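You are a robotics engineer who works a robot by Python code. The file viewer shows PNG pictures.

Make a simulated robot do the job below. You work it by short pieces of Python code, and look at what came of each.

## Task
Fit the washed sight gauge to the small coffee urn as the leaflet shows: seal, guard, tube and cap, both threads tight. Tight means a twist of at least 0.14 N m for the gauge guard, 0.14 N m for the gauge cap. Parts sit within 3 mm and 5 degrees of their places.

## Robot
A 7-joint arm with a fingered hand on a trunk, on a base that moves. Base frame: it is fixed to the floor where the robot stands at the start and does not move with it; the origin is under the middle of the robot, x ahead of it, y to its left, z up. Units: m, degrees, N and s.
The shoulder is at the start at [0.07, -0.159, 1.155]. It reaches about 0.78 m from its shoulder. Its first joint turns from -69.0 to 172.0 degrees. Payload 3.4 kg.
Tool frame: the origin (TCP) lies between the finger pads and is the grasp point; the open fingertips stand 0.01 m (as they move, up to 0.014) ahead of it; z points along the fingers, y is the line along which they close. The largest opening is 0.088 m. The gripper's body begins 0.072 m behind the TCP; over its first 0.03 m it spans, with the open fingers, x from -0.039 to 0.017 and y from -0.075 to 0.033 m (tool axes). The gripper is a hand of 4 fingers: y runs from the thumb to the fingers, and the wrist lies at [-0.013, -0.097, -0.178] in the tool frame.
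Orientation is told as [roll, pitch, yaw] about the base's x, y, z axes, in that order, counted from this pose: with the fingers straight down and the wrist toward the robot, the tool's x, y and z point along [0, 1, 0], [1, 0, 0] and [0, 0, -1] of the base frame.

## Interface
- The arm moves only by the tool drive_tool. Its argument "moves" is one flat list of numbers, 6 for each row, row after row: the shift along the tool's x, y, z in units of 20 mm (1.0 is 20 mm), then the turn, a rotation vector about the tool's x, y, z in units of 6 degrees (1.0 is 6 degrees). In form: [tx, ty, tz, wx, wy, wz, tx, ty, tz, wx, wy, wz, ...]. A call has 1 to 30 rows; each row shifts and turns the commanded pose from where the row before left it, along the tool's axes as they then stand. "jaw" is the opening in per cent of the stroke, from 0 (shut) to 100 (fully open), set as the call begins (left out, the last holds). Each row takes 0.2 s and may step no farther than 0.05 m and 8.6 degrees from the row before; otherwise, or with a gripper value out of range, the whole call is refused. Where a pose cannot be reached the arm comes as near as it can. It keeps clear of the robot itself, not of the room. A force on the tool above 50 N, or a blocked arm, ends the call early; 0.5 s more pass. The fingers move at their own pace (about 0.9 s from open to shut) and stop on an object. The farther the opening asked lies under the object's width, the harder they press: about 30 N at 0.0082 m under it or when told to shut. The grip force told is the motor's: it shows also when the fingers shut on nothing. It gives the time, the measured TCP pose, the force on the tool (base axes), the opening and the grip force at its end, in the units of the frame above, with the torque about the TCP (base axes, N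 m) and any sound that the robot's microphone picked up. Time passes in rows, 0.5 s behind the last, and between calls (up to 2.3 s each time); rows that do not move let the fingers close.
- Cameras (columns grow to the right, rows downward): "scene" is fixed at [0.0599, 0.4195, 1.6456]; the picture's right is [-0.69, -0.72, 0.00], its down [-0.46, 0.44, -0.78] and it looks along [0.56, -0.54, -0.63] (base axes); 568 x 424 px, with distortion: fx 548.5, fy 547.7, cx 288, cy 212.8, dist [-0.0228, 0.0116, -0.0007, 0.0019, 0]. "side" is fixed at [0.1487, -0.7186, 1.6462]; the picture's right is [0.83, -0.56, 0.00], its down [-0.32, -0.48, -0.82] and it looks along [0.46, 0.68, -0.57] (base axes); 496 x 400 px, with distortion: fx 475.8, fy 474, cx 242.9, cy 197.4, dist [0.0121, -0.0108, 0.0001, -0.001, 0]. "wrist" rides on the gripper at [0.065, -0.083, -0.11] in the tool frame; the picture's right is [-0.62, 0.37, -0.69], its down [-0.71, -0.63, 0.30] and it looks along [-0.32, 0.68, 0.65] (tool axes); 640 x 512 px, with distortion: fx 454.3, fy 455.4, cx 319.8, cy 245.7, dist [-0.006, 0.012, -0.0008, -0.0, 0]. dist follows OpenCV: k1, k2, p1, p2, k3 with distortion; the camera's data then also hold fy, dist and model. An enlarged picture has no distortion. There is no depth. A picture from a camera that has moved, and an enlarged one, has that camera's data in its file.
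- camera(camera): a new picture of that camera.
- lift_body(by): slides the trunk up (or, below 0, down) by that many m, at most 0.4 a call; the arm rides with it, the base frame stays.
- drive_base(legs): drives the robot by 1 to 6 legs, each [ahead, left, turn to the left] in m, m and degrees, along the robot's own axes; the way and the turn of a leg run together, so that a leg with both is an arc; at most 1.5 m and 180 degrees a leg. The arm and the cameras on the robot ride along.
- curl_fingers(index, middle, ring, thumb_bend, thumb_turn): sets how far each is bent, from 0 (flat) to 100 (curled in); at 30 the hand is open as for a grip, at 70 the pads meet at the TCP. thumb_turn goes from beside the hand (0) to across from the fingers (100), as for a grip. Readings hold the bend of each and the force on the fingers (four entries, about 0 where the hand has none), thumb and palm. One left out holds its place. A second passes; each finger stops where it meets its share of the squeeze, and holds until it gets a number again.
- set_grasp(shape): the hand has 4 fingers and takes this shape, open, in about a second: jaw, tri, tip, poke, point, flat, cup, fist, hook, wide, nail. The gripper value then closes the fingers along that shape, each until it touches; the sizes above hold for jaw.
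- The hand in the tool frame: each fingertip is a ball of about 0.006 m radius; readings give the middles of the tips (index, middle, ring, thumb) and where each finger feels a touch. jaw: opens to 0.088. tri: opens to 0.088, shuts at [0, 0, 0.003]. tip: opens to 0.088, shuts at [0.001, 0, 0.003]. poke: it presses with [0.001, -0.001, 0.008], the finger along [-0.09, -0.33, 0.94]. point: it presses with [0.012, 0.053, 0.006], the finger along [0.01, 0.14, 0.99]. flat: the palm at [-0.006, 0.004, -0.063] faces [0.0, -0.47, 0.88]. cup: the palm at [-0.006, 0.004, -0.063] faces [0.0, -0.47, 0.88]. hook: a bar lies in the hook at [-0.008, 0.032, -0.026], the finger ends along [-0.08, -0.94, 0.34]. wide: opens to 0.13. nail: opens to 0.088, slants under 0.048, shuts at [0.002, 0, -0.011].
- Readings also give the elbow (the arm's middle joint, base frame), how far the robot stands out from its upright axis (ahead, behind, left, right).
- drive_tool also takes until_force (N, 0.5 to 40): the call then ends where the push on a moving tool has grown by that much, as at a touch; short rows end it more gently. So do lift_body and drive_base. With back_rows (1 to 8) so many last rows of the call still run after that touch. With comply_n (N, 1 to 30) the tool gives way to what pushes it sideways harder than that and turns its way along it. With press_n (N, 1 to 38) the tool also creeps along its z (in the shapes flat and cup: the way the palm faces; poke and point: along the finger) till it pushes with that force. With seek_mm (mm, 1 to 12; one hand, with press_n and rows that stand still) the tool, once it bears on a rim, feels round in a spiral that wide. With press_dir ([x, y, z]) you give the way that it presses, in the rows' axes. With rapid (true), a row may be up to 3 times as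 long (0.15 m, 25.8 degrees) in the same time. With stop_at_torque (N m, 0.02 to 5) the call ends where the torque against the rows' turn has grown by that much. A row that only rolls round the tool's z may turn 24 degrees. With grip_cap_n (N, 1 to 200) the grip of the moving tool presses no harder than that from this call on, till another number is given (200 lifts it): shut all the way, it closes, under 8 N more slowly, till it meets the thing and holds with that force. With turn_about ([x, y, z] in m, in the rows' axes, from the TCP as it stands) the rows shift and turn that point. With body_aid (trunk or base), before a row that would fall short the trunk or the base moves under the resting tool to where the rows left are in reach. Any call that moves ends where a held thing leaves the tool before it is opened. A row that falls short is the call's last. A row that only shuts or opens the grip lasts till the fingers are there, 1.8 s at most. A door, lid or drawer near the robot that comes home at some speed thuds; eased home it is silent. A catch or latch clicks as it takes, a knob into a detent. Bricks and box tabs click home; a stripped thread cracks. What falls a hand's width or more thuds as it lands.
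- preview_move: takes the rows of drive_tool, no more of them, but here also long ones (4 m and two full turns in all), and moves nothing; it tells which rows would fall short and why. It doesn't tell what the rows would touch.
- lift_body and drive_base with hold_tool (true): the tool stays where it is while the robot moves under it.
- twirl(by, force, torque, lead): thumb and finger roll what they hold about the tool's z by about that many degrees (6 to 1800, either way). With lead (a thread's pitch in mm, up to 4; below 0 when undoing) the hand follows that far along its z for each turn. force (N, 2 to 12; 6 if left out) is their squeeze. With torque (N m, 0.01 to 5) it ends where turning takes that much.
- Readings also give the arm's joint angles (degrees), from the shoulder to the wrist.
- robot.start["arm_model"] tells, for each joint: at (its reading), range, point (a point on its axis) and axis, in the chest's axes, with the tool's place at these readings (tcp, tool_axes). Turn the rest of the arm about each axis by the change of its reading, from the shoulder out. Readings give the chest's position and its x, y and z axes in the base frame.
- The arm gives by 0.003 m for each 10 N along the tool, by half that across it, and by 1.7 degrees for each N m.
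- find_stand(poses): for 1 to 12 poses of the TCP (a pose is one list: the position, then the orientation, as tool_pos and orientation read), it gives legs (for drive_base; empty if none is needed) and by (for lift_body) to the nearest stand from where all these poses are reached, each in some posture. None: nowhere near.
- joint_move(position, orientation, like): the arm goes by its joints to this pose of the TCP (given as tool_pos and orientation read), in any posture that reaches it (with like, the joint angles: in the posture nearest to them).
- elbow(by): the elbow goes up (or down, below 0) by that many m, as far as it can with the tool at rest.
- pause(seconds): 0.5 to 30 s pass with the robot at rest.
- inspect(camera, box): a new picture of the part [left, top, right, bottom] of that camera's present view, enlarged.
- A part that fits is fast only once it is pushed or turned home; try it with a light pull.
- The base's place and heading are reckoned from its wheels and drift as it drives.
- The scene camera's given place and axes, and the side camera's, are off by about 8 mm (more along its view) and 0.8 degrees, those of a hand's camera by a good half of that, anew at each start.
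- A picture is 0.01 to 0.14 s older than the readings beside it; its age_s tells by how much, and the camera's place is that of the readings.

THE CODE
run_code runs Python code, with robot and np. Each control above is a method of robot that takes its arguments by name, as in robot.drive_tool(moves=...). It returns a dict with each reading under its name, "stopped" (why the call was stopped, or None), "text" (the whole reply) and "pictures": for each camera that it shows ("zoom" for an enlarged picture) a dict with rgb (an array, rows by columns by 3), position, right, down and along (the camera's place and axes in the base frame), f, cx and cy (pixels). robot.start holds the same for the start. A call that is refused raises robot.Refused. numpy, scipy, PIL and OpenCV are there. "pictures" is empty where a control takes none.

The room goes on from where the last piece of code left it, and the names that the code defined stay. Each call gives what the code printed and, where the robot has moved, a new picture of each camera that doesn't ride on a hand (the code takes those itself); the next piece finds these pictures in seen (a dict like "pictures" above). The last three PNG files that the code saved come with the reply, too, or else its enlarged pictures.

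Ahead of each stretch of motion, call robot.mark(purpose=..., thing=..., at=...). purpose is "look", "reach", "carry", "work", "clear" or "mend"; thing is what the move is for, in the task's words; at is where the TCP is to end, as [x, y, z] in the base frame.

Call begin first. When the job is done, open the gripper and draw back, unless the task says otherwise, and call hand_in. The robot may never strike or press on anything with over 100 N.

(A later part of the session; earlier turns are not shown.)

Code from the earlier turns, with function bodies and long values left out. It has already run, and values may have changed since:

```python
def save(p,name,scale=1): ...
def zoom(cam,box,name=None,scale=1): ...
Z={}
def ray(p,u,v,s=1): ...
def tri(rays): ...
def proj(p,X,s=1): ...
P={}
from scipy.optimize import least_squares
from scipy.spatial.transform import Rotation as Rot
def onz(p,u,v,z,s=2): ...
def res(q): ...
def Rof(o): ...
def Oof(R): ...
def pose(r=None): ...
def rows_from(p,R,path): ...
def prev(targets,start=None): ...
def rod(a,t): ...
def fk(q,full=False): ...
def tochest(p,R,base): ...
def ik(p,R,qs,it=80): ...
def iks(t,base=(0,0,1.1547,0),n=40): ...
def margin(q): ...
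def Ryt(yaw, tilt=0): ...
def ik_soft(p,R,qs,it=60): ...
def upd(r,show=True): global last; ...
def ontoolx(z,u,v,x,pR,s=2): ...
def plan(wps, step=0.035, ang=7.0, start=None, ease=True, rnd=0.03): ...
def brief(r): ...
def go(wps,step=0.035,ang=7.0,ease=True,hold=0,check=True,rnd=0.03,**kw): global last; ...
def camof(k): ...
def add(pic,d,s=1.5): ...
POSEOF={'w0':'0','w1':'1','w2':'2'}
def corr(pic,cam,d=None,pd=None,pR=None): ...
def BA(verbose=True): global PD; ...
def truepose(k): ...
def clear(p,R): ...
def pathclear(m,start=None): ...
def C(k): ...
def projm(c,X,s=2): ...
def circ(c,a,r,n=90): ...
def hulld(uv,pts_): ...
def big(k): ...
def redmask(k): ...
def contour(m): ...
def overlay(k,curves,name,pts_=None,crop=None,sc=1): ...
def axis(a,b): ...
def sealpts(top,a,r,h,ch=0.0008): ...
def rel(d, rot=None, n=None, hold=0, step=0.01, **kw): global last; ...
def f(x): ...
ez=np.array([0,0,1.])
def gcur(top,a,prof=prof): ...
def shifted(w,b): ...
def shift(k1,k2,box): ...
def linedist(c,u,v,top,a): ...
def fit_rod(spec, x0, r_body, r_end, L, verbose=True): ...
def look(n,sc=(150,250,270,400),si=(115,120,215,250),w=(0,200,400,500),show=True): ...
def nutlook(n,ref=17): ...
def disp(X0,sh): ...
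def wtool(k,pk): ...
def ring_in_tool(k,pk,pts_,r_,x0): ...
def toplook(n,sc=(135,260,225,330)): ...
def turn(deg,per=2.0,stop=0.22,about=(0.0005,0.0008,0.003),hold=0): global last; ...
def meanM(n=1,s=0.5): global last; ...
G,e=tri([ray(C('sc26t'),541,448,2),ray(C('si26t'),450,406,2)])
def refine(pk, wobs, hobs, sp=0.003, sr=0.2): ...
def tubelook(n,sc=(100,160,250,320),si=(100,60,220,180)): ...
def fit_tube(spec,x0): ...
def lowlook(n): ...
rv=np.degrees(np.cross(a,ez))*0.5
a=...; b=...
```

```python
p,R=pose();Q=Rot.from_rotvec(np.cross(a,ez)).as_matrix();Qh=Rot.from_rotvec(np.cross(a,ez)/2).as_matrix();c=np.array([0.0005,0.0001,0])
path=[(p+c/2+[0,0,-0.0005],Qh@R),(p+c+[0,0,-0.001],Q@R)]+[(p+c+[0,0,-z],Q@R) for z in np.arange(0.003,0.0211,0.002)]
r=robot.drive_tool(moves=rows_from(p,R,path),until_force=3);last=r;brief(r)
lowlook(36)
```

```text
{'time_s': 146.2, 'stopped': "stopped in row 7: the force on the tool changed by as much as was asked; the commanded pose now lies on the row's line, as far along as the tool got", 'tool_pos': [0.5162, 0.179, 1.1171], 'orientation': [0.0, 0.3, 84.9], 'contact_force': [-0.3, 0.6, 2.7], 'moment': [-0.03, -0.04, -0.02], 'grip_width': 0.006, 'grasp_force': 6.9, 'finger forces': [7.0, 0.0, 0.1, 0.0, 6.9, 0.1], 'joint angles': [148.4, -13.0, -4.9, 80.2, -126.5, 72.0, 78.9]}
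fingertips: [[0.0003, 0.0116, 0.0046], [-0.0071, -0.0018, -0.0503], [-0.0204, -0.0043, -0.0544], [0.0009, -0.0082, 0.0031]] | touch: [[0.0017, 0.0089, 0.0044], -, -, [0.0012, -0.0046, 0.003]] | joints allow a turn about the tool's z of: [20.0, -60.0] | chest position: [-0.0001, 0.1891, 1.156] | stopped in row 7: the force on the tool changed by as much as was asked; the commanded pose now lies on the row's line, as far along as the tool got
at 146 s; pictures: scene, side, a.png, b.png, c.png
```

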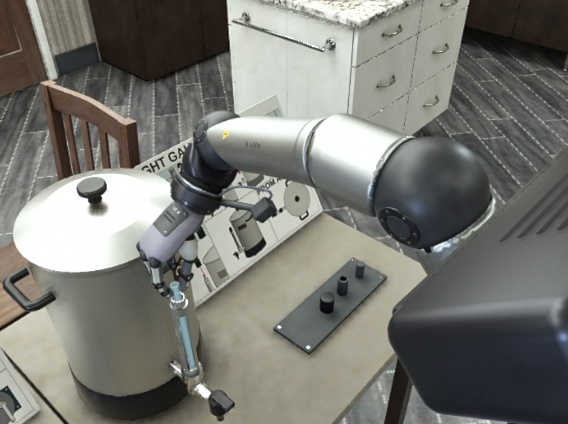

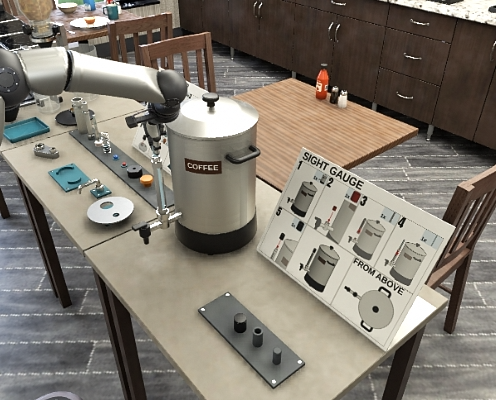

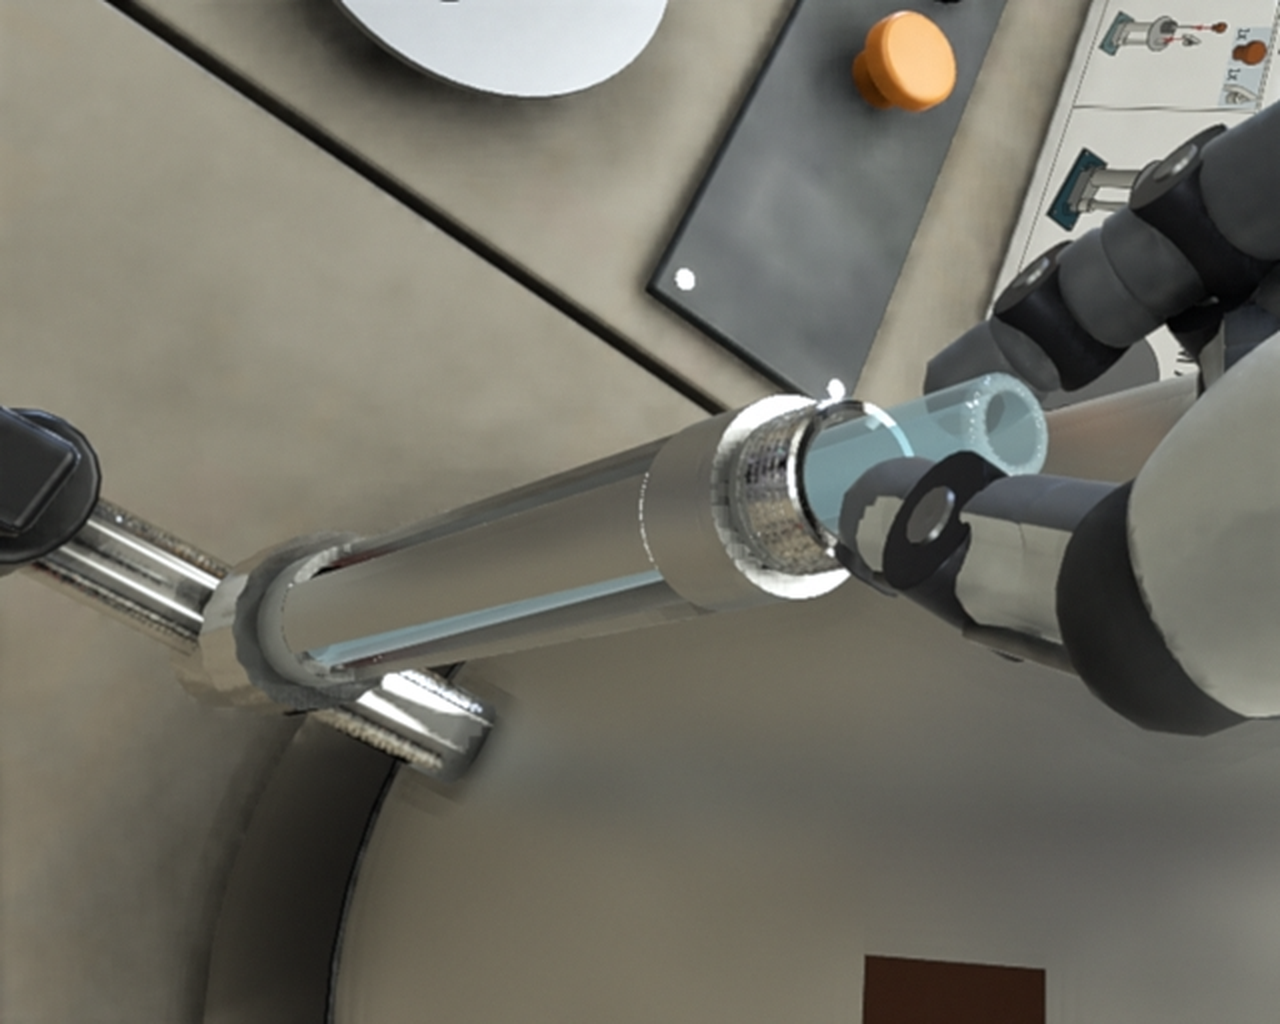

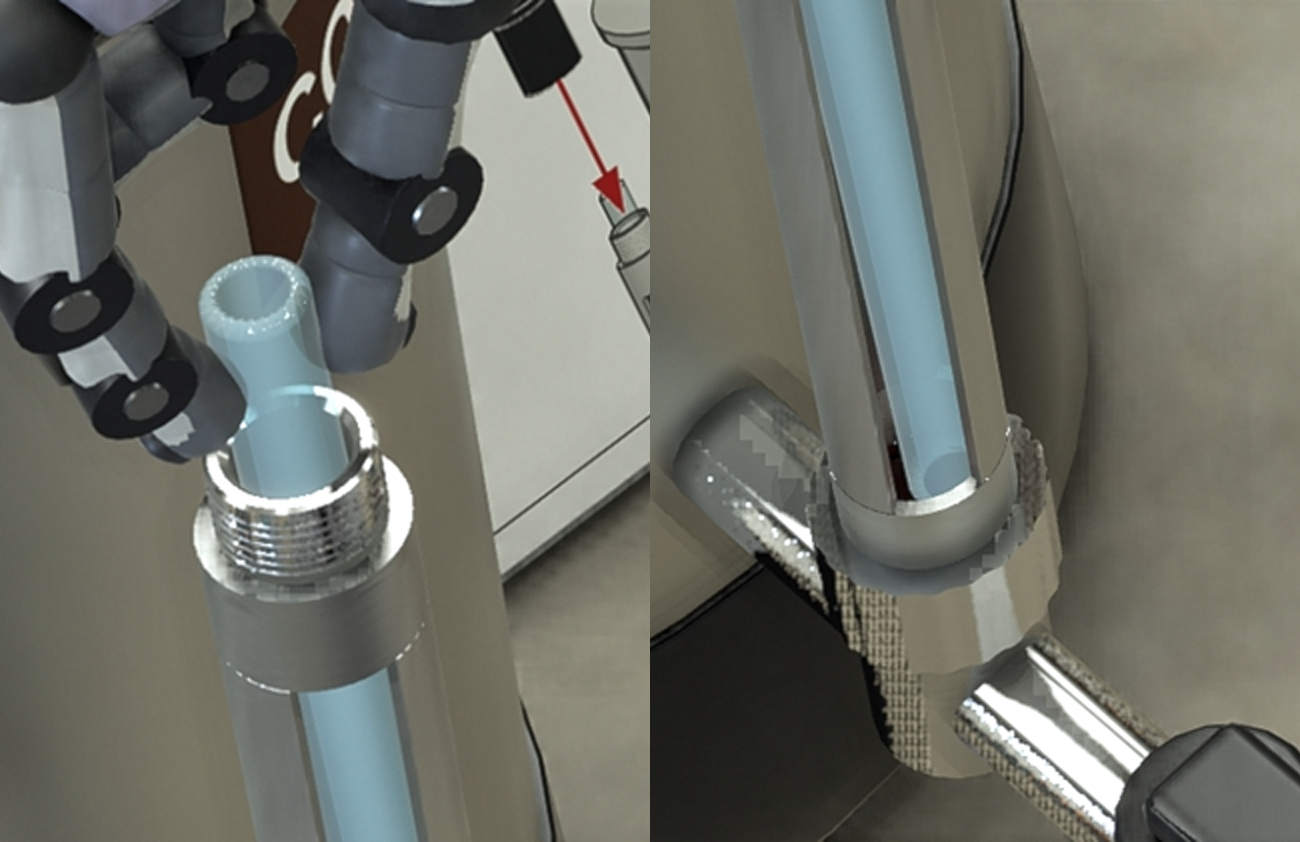

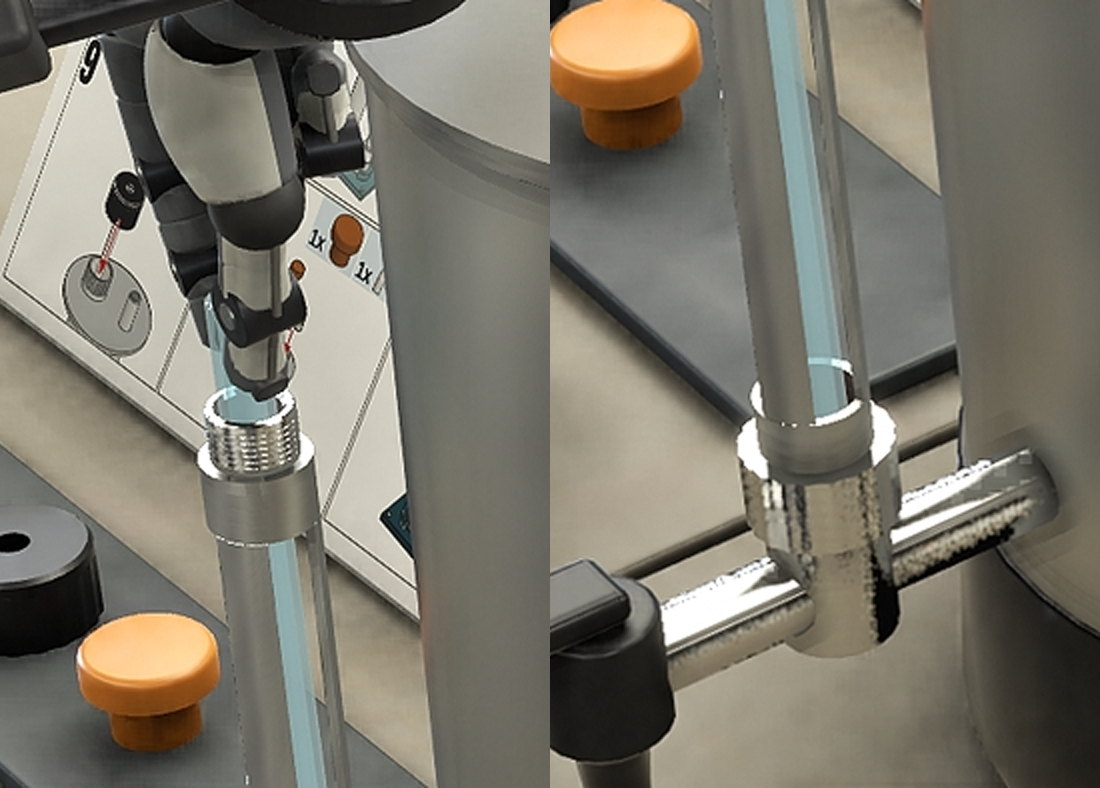

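```python
b,a=fit_tube({'sc36n':dict(bot=(549,476)),'si36n':dict(mid=[(465,385),(425,30)]),'sc36t':dict(top=(505,295)),'si36t':dict(mid=[(445,378)])},G-[0,0,0.15])
print('at guard top',((b+a*(G[2]-b[2])/a[2]-G)*1000).round(1),b)
Z['sc36z']=zoom('scene',[170,345,215,385],'a.png',2)
```

```text
bottom-G [   0.3   -3.3 -158.6] top-G [ 0.2  0.7 25.4] tilt [-0.03  1.25] [ 0.   0.   0.4 -0.9 -0.  -0.1  0.5]
at guard top [0.2 0.2 0. ] [0.5153 0.1786 0.9402]
at 146 s; pictures: a.png
```

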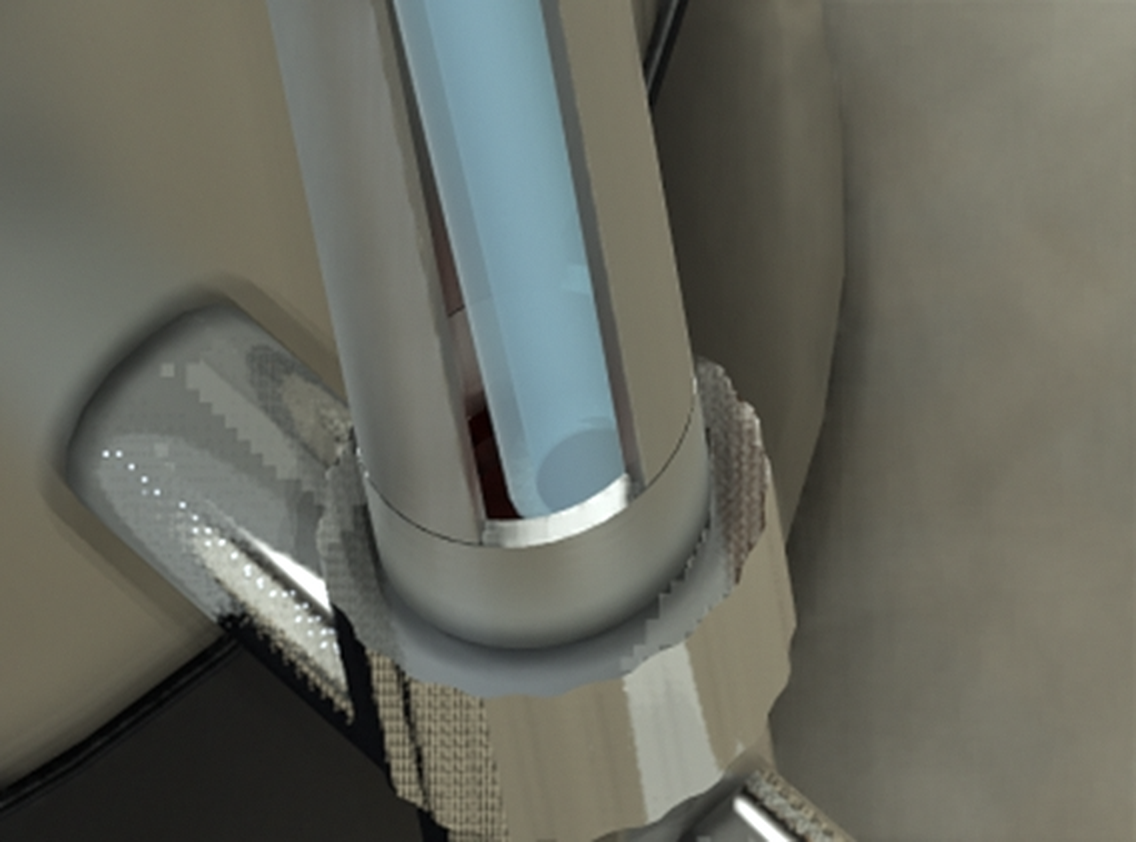

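```python
p,R=pose();rv=np.cross(a,ez)*0.8
path=[(p+[0,0,0.002],R),(p+[0,-0.0002,0.0028],Rot.from_rotvec(rv*0.5).as_matrix()@R),(p+[0,-0.0003,0.0028],Rot.from_rotvec(rv).as_matrix()@R)]
r=robot.drive_tool(moves=rows_from(p,R,path));last=r;brief(r)
lowlook(37)
```

```text
{'time_s': 147.0, 'stopped': None, 'tool_pos': [0.5184, 0.1798, 1.1192], 'orientation': [0.2, -0.3, 84.9], 'contact_force': [0.4, -0.1, -0.2], 'moment': [-0.01, 0.02, -0.01], 'grip_width': 0.0059, 'grasp_force': 7.1, 'finger forces': [6.7, 0.0, 0.0, 0.0, 6.7, 0.0], 'joint angles': [148.3, -12.6, -4.9, 79.7, -126.4, 72.6, 79.0]}
fingertips: [[0.0003, 0.0116, 0.0046], [-0.0071, -0.0018, -0.0503], [-0.0204, -0.0043, -0.0544], [0.0009, -0.0082, 0.0031]] | touch: [[0.0005, 0.0089, 0.0036], -, -, [0.0003, -0.0047, 0.0034]] | joints allow a turn about the tool's z of: [20.0, -60.0] | chest position: [0.0001, 0.189, 1.156]
at 147 s; pictures: scene, side, a.png, b.png, c.png
```

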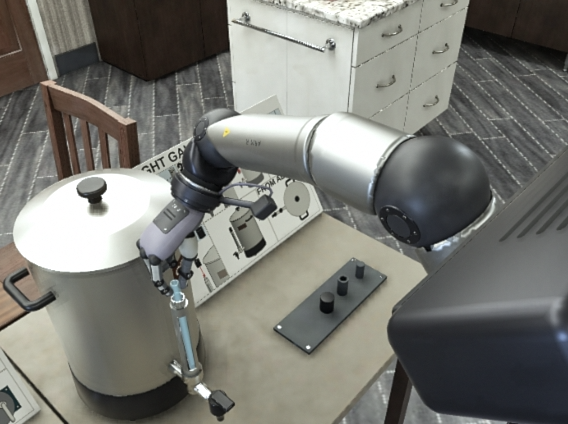

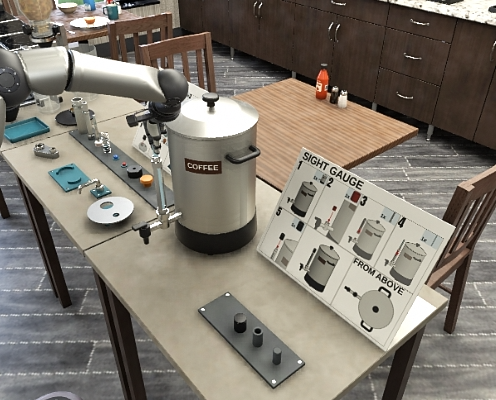

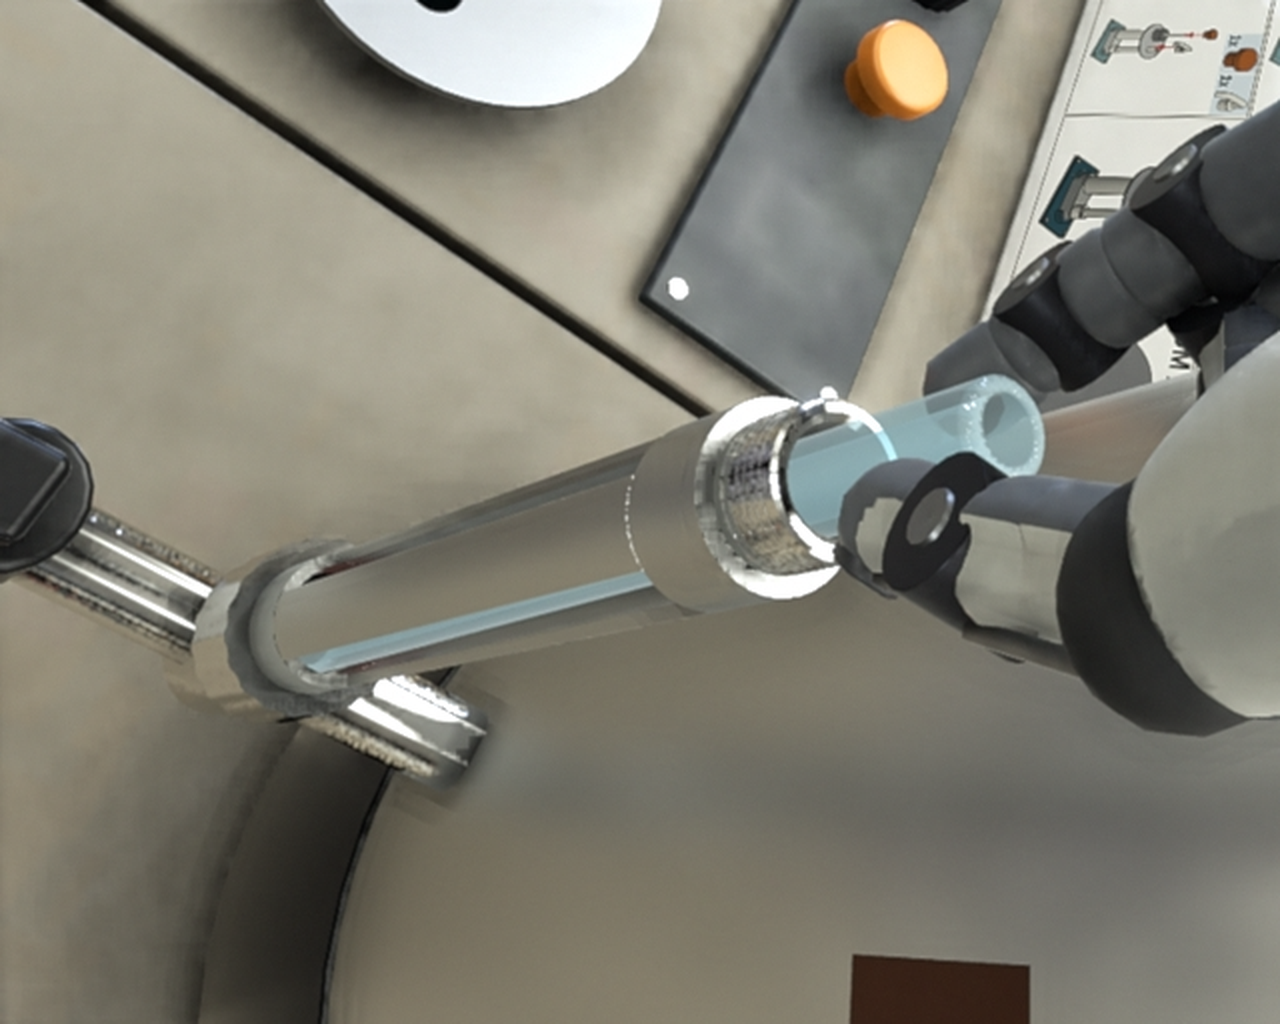

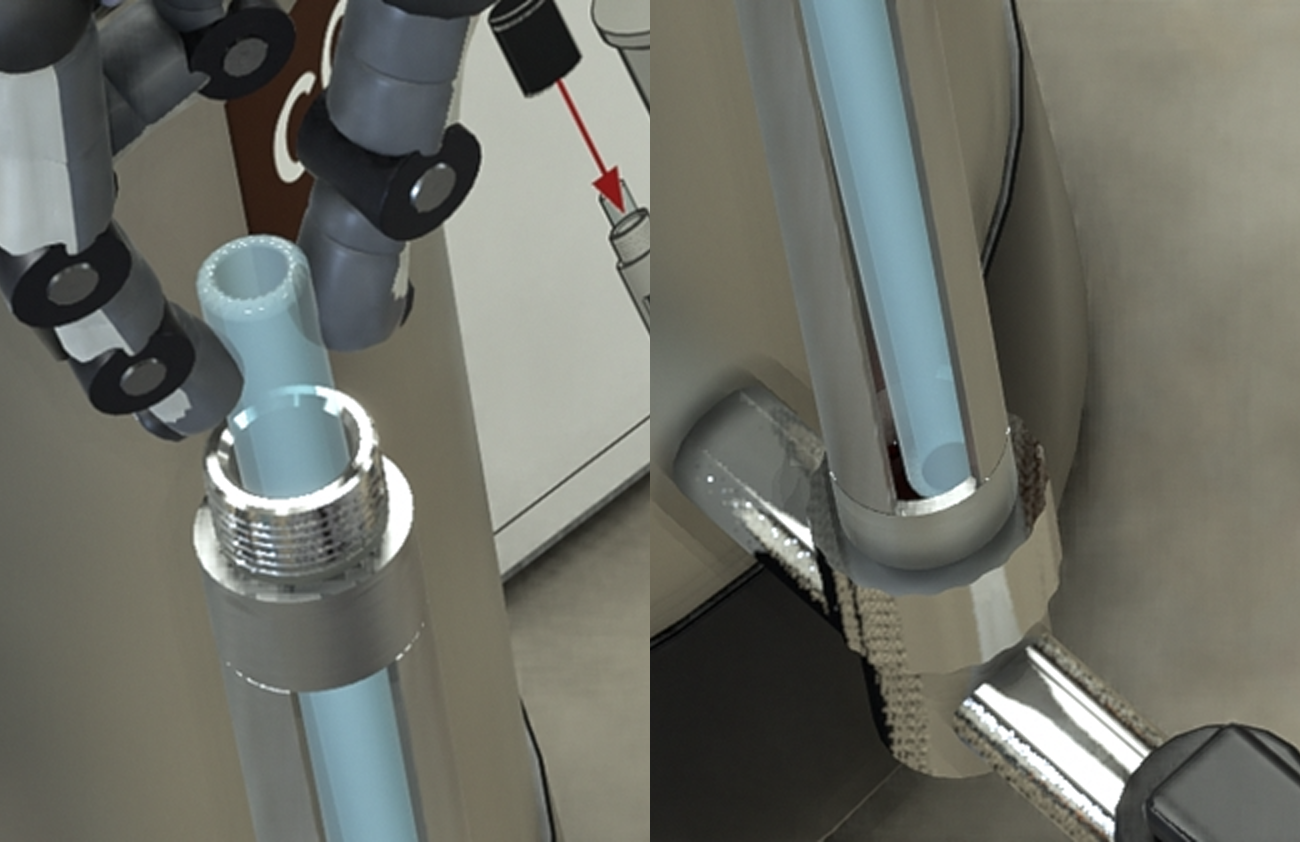

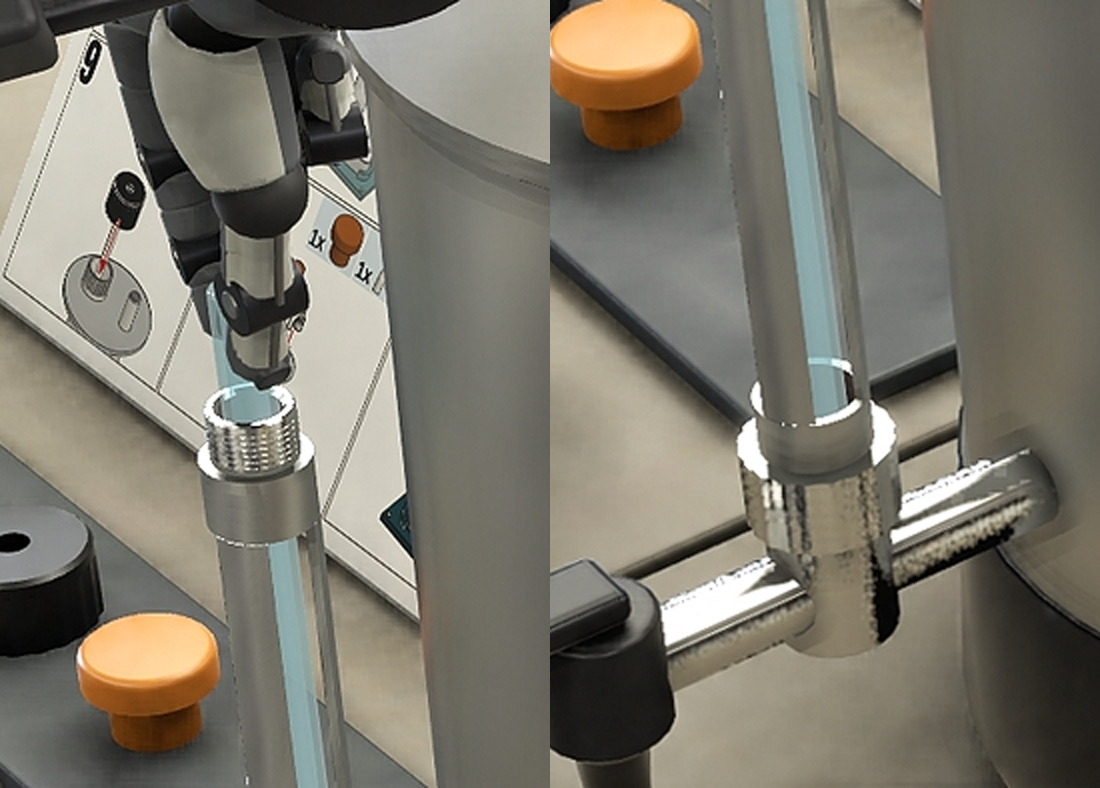

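```python
b,a=fit_tube({'sc37n':dict(bot=(549,465)),'si37n':dict(mid=[(466,385),(427,30)]),'sc37t':dict(top=(503,274)),'si37t':dict(mid=[(448,378)])},G-[0,0,0.15])
r=rel([-0.0004,-0.0006,0],rot=[1.2,0,0],n=2,hold=1)
lowlook(38)
```

```text
bottom-G [   0.3   -3.6 -156.4] top-G [ 0.7  0.3 27.6] tilt [0.13 1.2 ] [ 0.   0.   0.4 -0.9 -0.  -0.   0.5]
{'time_s': 147.9, 'stopped': None, 'tool_pos': [0.5169, 0.1777, 1.1186], 'orientation': [0.5, -1.6, 84.9], 'contact_force': [0.4, 0.4, 0.0], 'moment': [-0.02, -0.01, -0.03], 'grip_width': 0.0059, 'grasp_force': 6.8, 'finger forces': [6.6, 0.0, 0.0, 0.0, 6.6, 0.1], 'joint angles': [148.2, -11.7, -4.7, 80.4, -125.7, 72.6, 78.1]}
fingertips: [[0.0003, 0.0116, 0.0046], [-0.0071, -0.0018, -0.0503], [-0.0204, -0.0043, -0.0544], [0.0009, -0.0082, 0.0031]] | touch: [[0.0021, 0.008, 0.003], -, -, [0.0012, -0.0043, 0.0024]] | joints allow a turn about the tool's z of: [20.0, -60.0] | chest position: [0.0002, 0.189, 1.156]
at 148 s; pictures: scene, side, a.png, b.png, c.png
```

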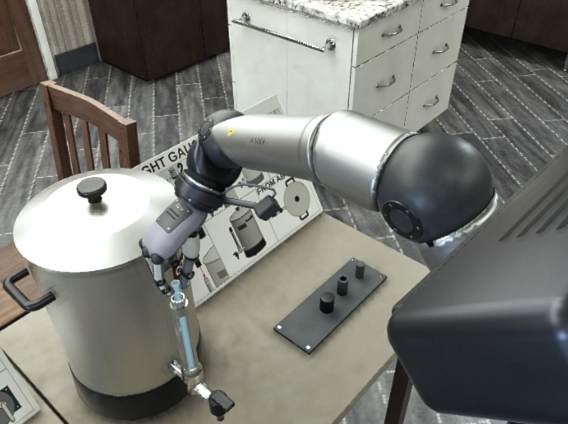

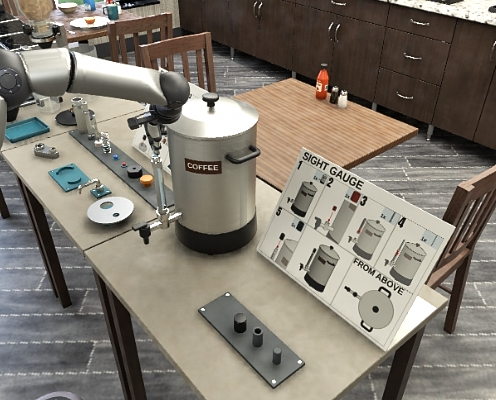

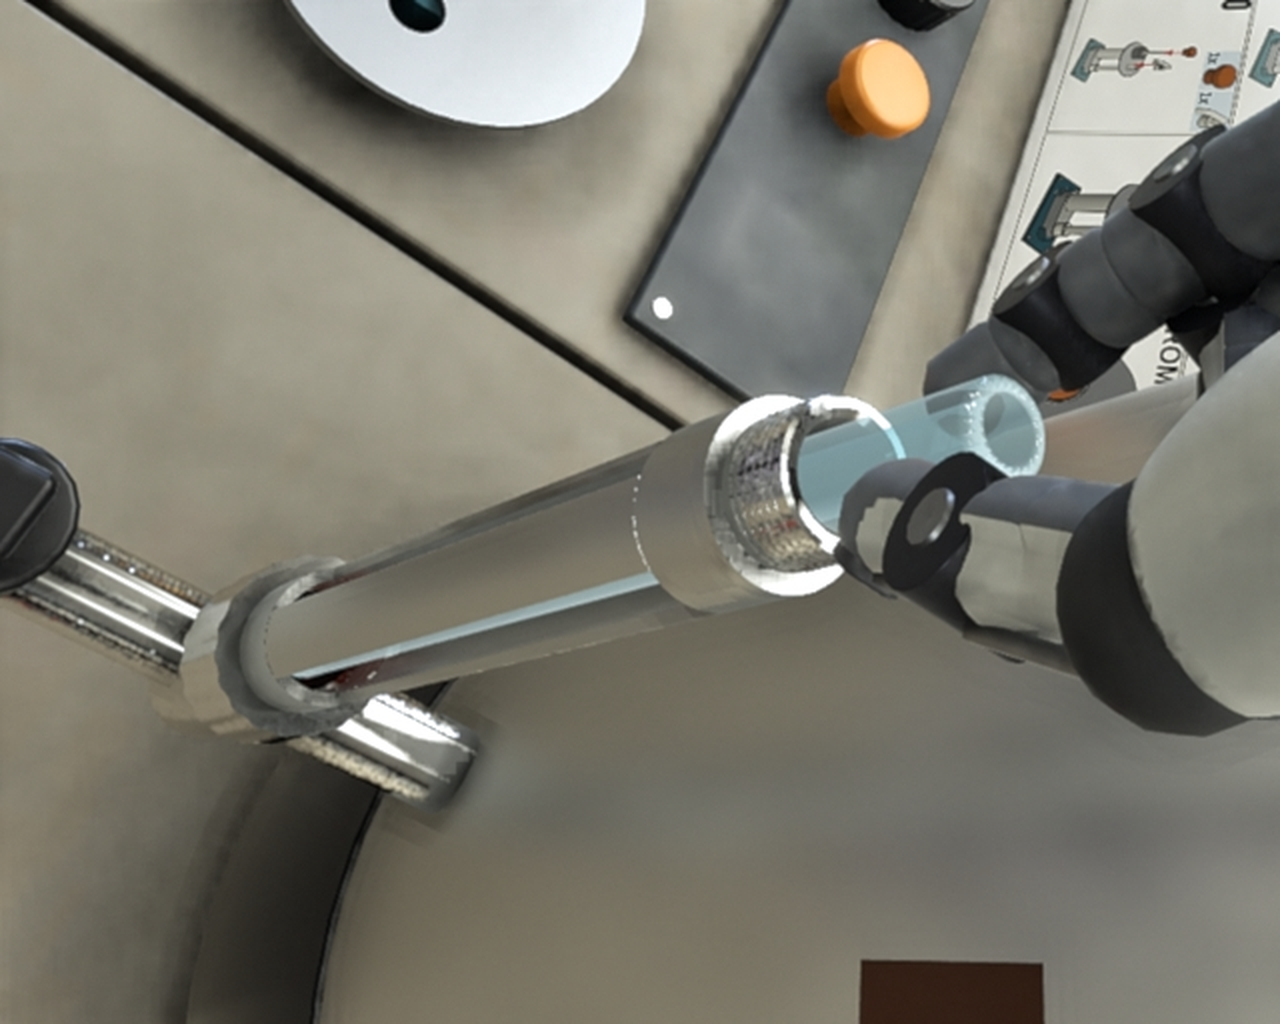

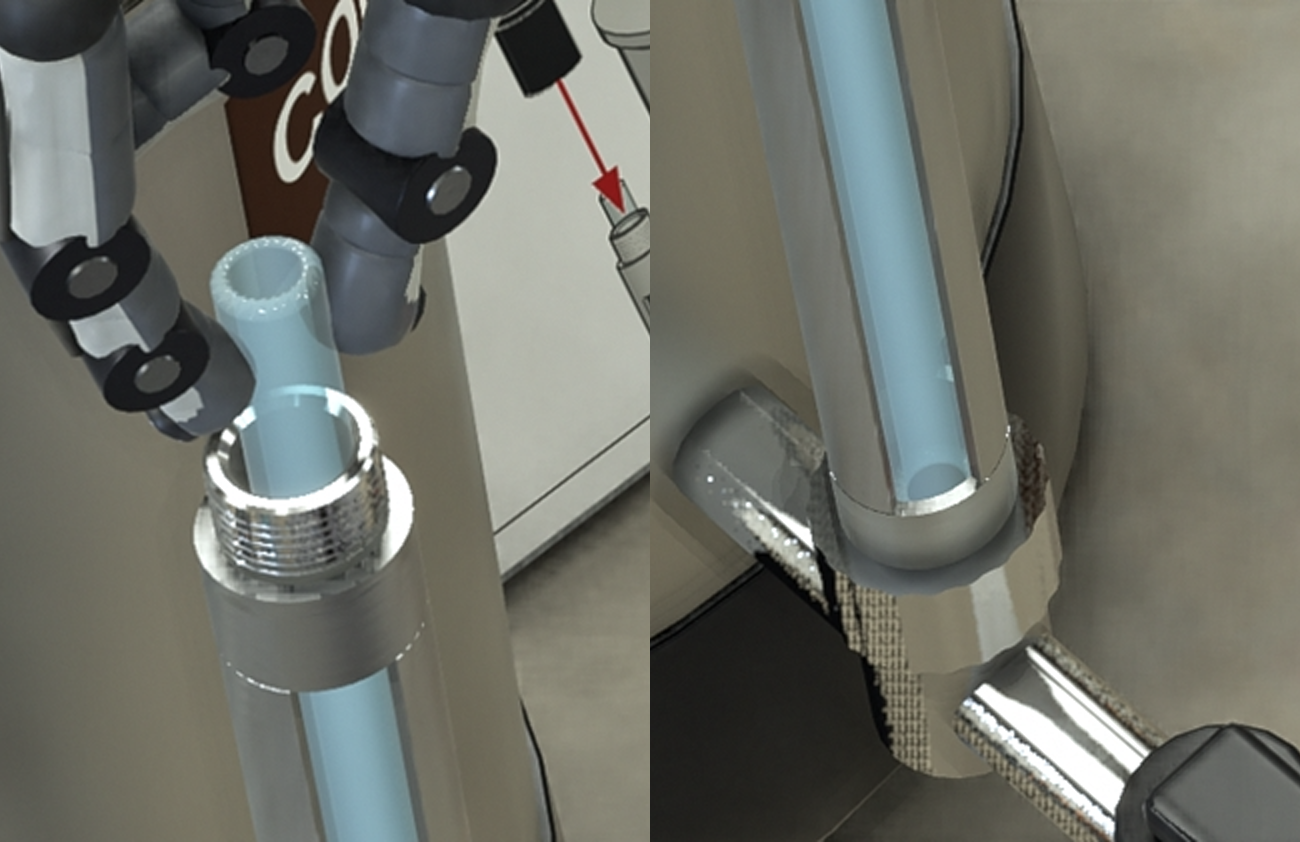

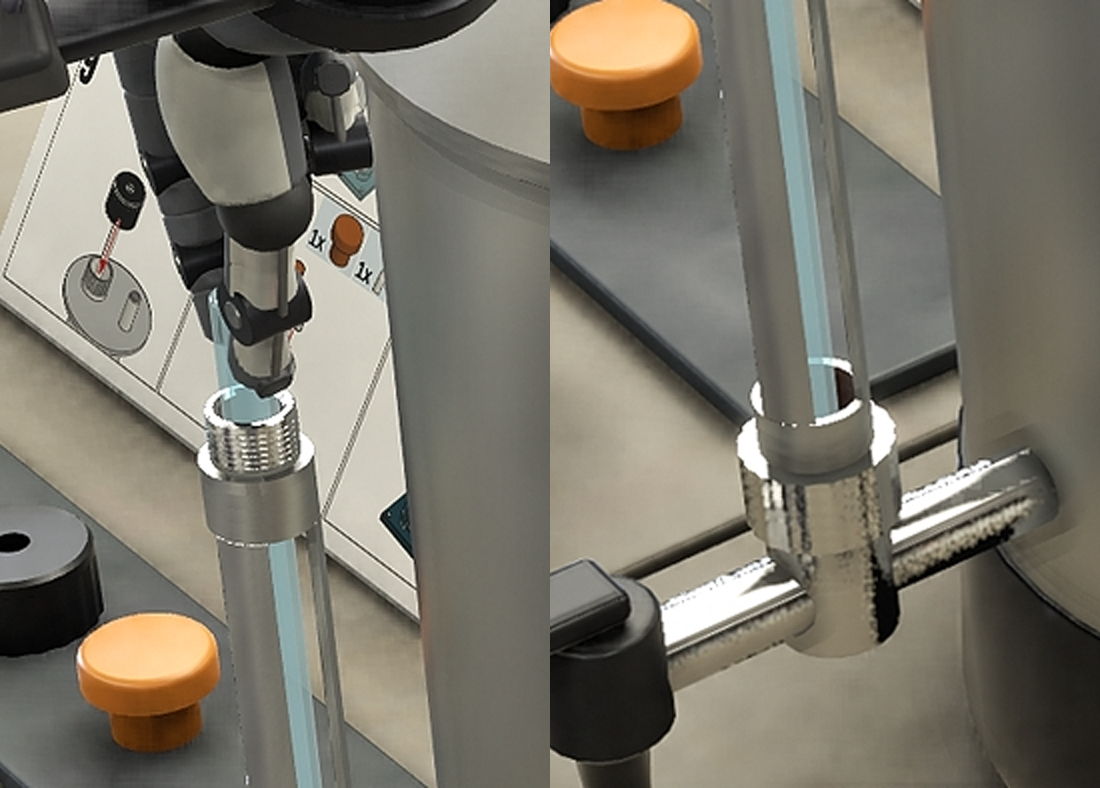

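```python
b,a=fit_tube({'sc38n':dict(bot=(537,486)),'si38n':dict(mid=[(457,385),(424,30)]),'sc38t':dict(top=(517,276)),'si38t':dict(mid=[(450,378)])},G-[0,0,0.15])
if np.linalg.norm((b-G)[:2])<0.0017:
    p,R=pose();c=np.array([0.0,0.0003,0])
    path=[(p+c+[0,0,-z],R) for z in np.arange(0.0015,0.0181,0.0015)]
    r=robot.drive_tool(moves=rows_from(p,R,path),until_force=3);last=r;brief(r)
    lowlook(39)
```

```text
bottom-G [  -0.7   -0.8 -157.4] top-G [ 0.7 -1.4 26.6] tilt [ 0.44 -0.18] [ 0.   0.   0.4 -0.8 -0.  -0.1  0.4]
{'time_s': 150.5, 'stopped': "stopped in row 11: the force on the tool changed by as much as was asked; the commanded pose now lies on the row's line, as far along as the tool got", 'tool_pos': [0.5165, 0.1789, 1.1081], 'orientation': [0.4, -1.6, 84.9], 'contact_force': [-1.0, 0.1, 0.4], 'moment': [0.0, 0.0, -0.01], 'grip_width': 0.0068, 'grasp_force': 7.5, 'finger forces': [7.3, 0.1, 0.0, 0.0, 7.0, 0.0], 'joint angles': [147.6, -12.0, -4.6, 81.5, -125.0, 71.2, 76.8]}
fingertips: [[0.0009, 0.0112, 0.0033], [-0.0071, -0.0018, -0.0503], [-0.0204, -0.0043, -0.0544], [-0.0009, -0.0095, 0.0032]] | touch: [[0.0012, 0.0077, 0.0036], -, -, [-0.0003, -0.0034, 0.0024]] | joints allow a turn about the tool's z of: [20.0, -70.0] | chest position: [0.0002, 0.189, 1.156] | stopped in row 11: the force on the tool changed by as much as was asked; the commanded pose now lies on the row's line, as far along as the tool got
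at 151 s; pictures: scene, side, a.png, b.png, c.png
```

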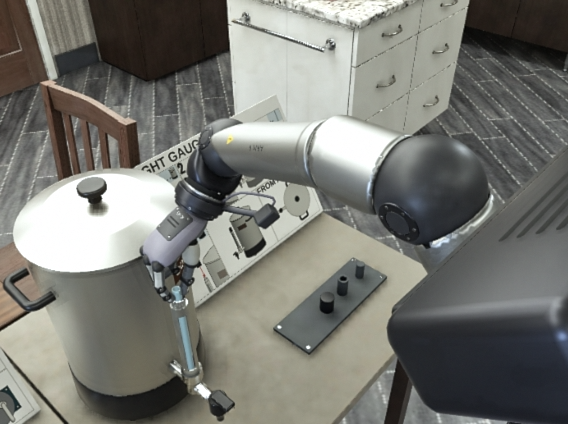

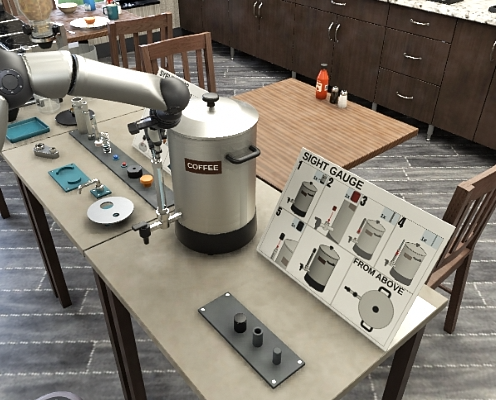

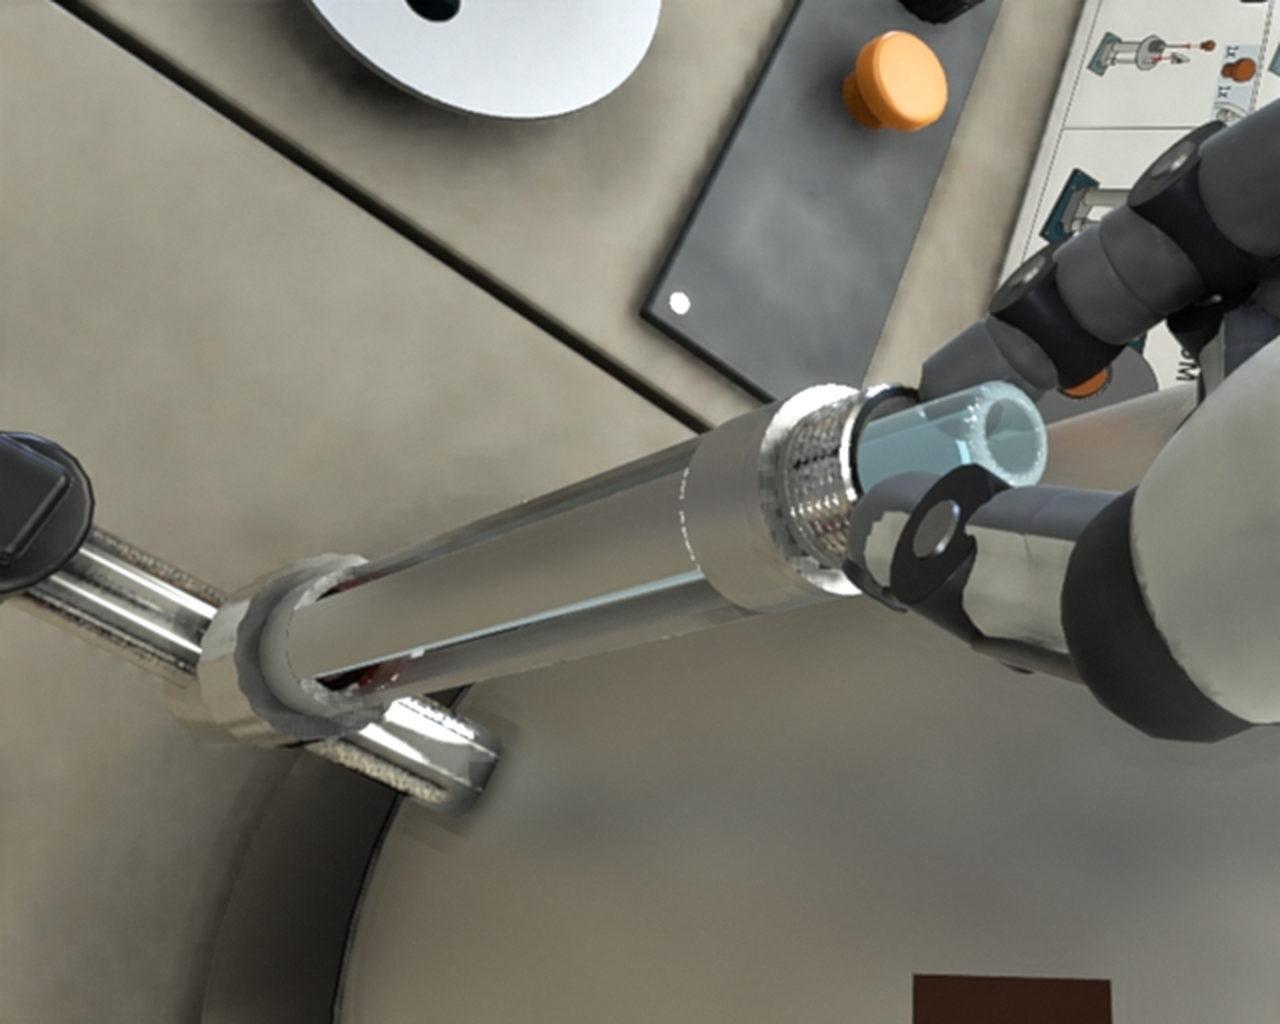

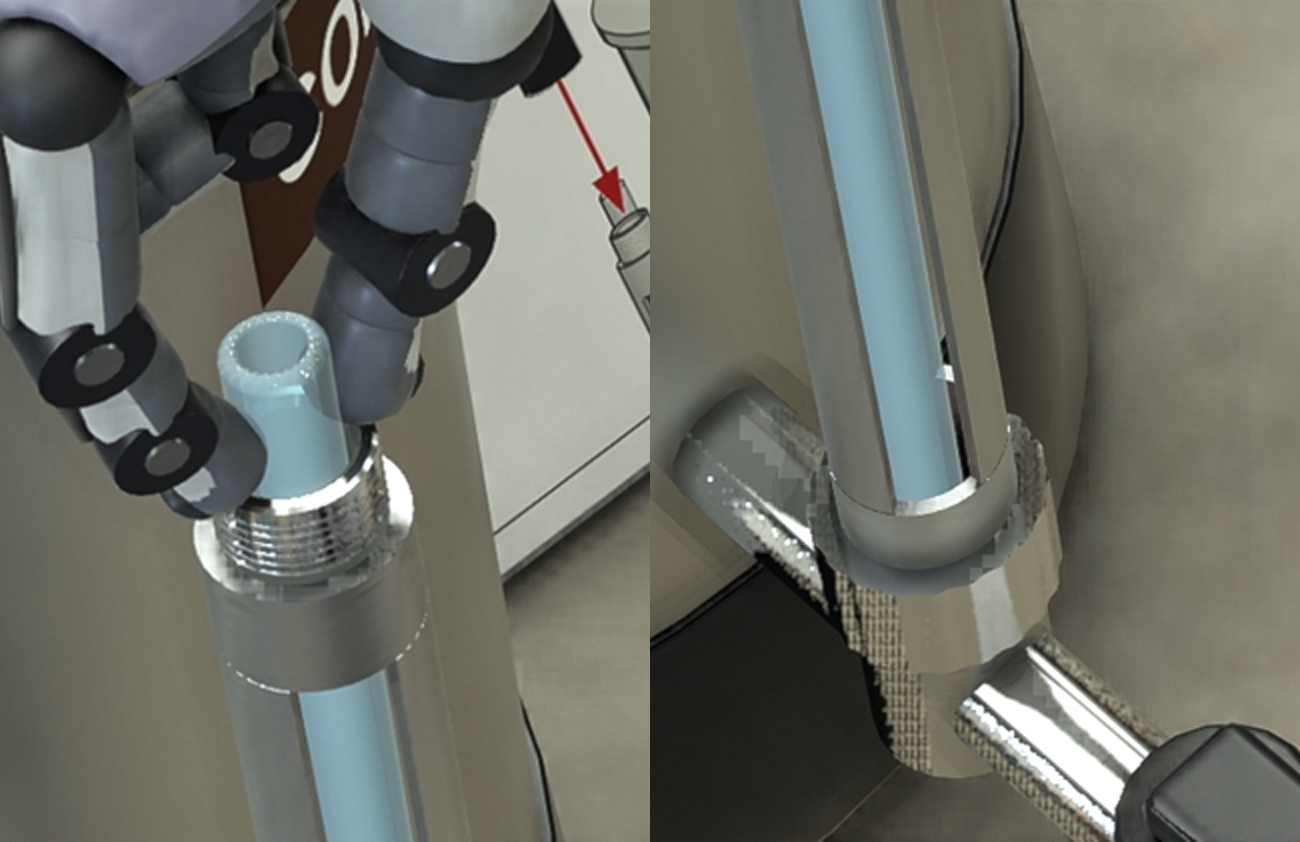

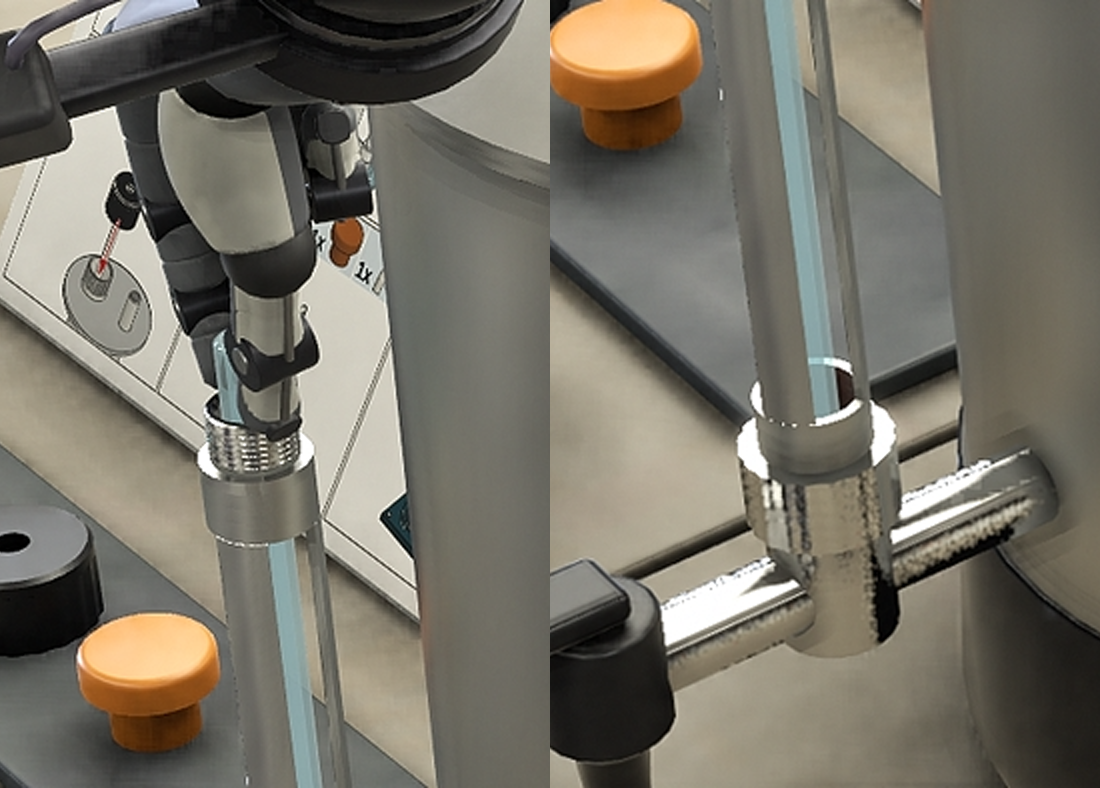

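```python
POSEOF['w9']='9'
def zon(k,u,v,xy):
    s=least_squares(lambda z:proj(C(k),np.r_[xy,z],2)[0]-[u,v],[1.1]);return s.x[0],s.fun.round(1)
print('tube top',zon('sc39t',523,350,G[:2]),'G',G)
STP=np.array([0.5153,0.1809,0.9396])
im=Z['sc7'];Z['sc7b']=dict(im);Z['sc7b']['rgb']=(255*(np.asarray(im['rgb'])/255.)**0.5).astype(np.uint8)
cur=[(circ(STP,ez,0.0089),(0,255,0))]+[(circ(STP-[0,0,h],ez,0.0063),col) for h,col in[(0.0015,(0,255,0)),(0.010,(0,255,255)),(0.014,(255,255,0))]]
overlay('sc7b',cur,'a.png',None,(440,400,660,640),5)
Z['w1b']=dict(Z['w2']);Z['w1b']['rgb']=(255*(np.asarray(Z['w2']['rgb'])/255.)**0.45).astype(np.uint8);POSEOF['w1b']='2'
cur=[(circ(P['seal'],ez,0.0089),(0,255,0))]+[(circ(P['seal']-[0,0,h],ez,0.0063),col) for h,col in[(0.0015,(0,255,0)),(0.010,(0,255,255)),(0.014,(255,255,0))]]
overlay('w1b',cur,'b.png',None,(360,500,600,700),5)
Z['sc2b']=dict(Z['sc3']);Z['sc2b']['rgb']=(255*(np.asarray(Z['sc3']['rgb'])/255.)**0.45).astype(np.uint8)
overlay('sc2b',cur,'c.png',None,(450,370,620,570),5)
```

```text
tube top (np.float64(1.114679638068817), array([ 0.1, -0. ])) G [0.5151 0.1819 1.0988]
at 151 s; pictures: a.png, b.png, c.png
```

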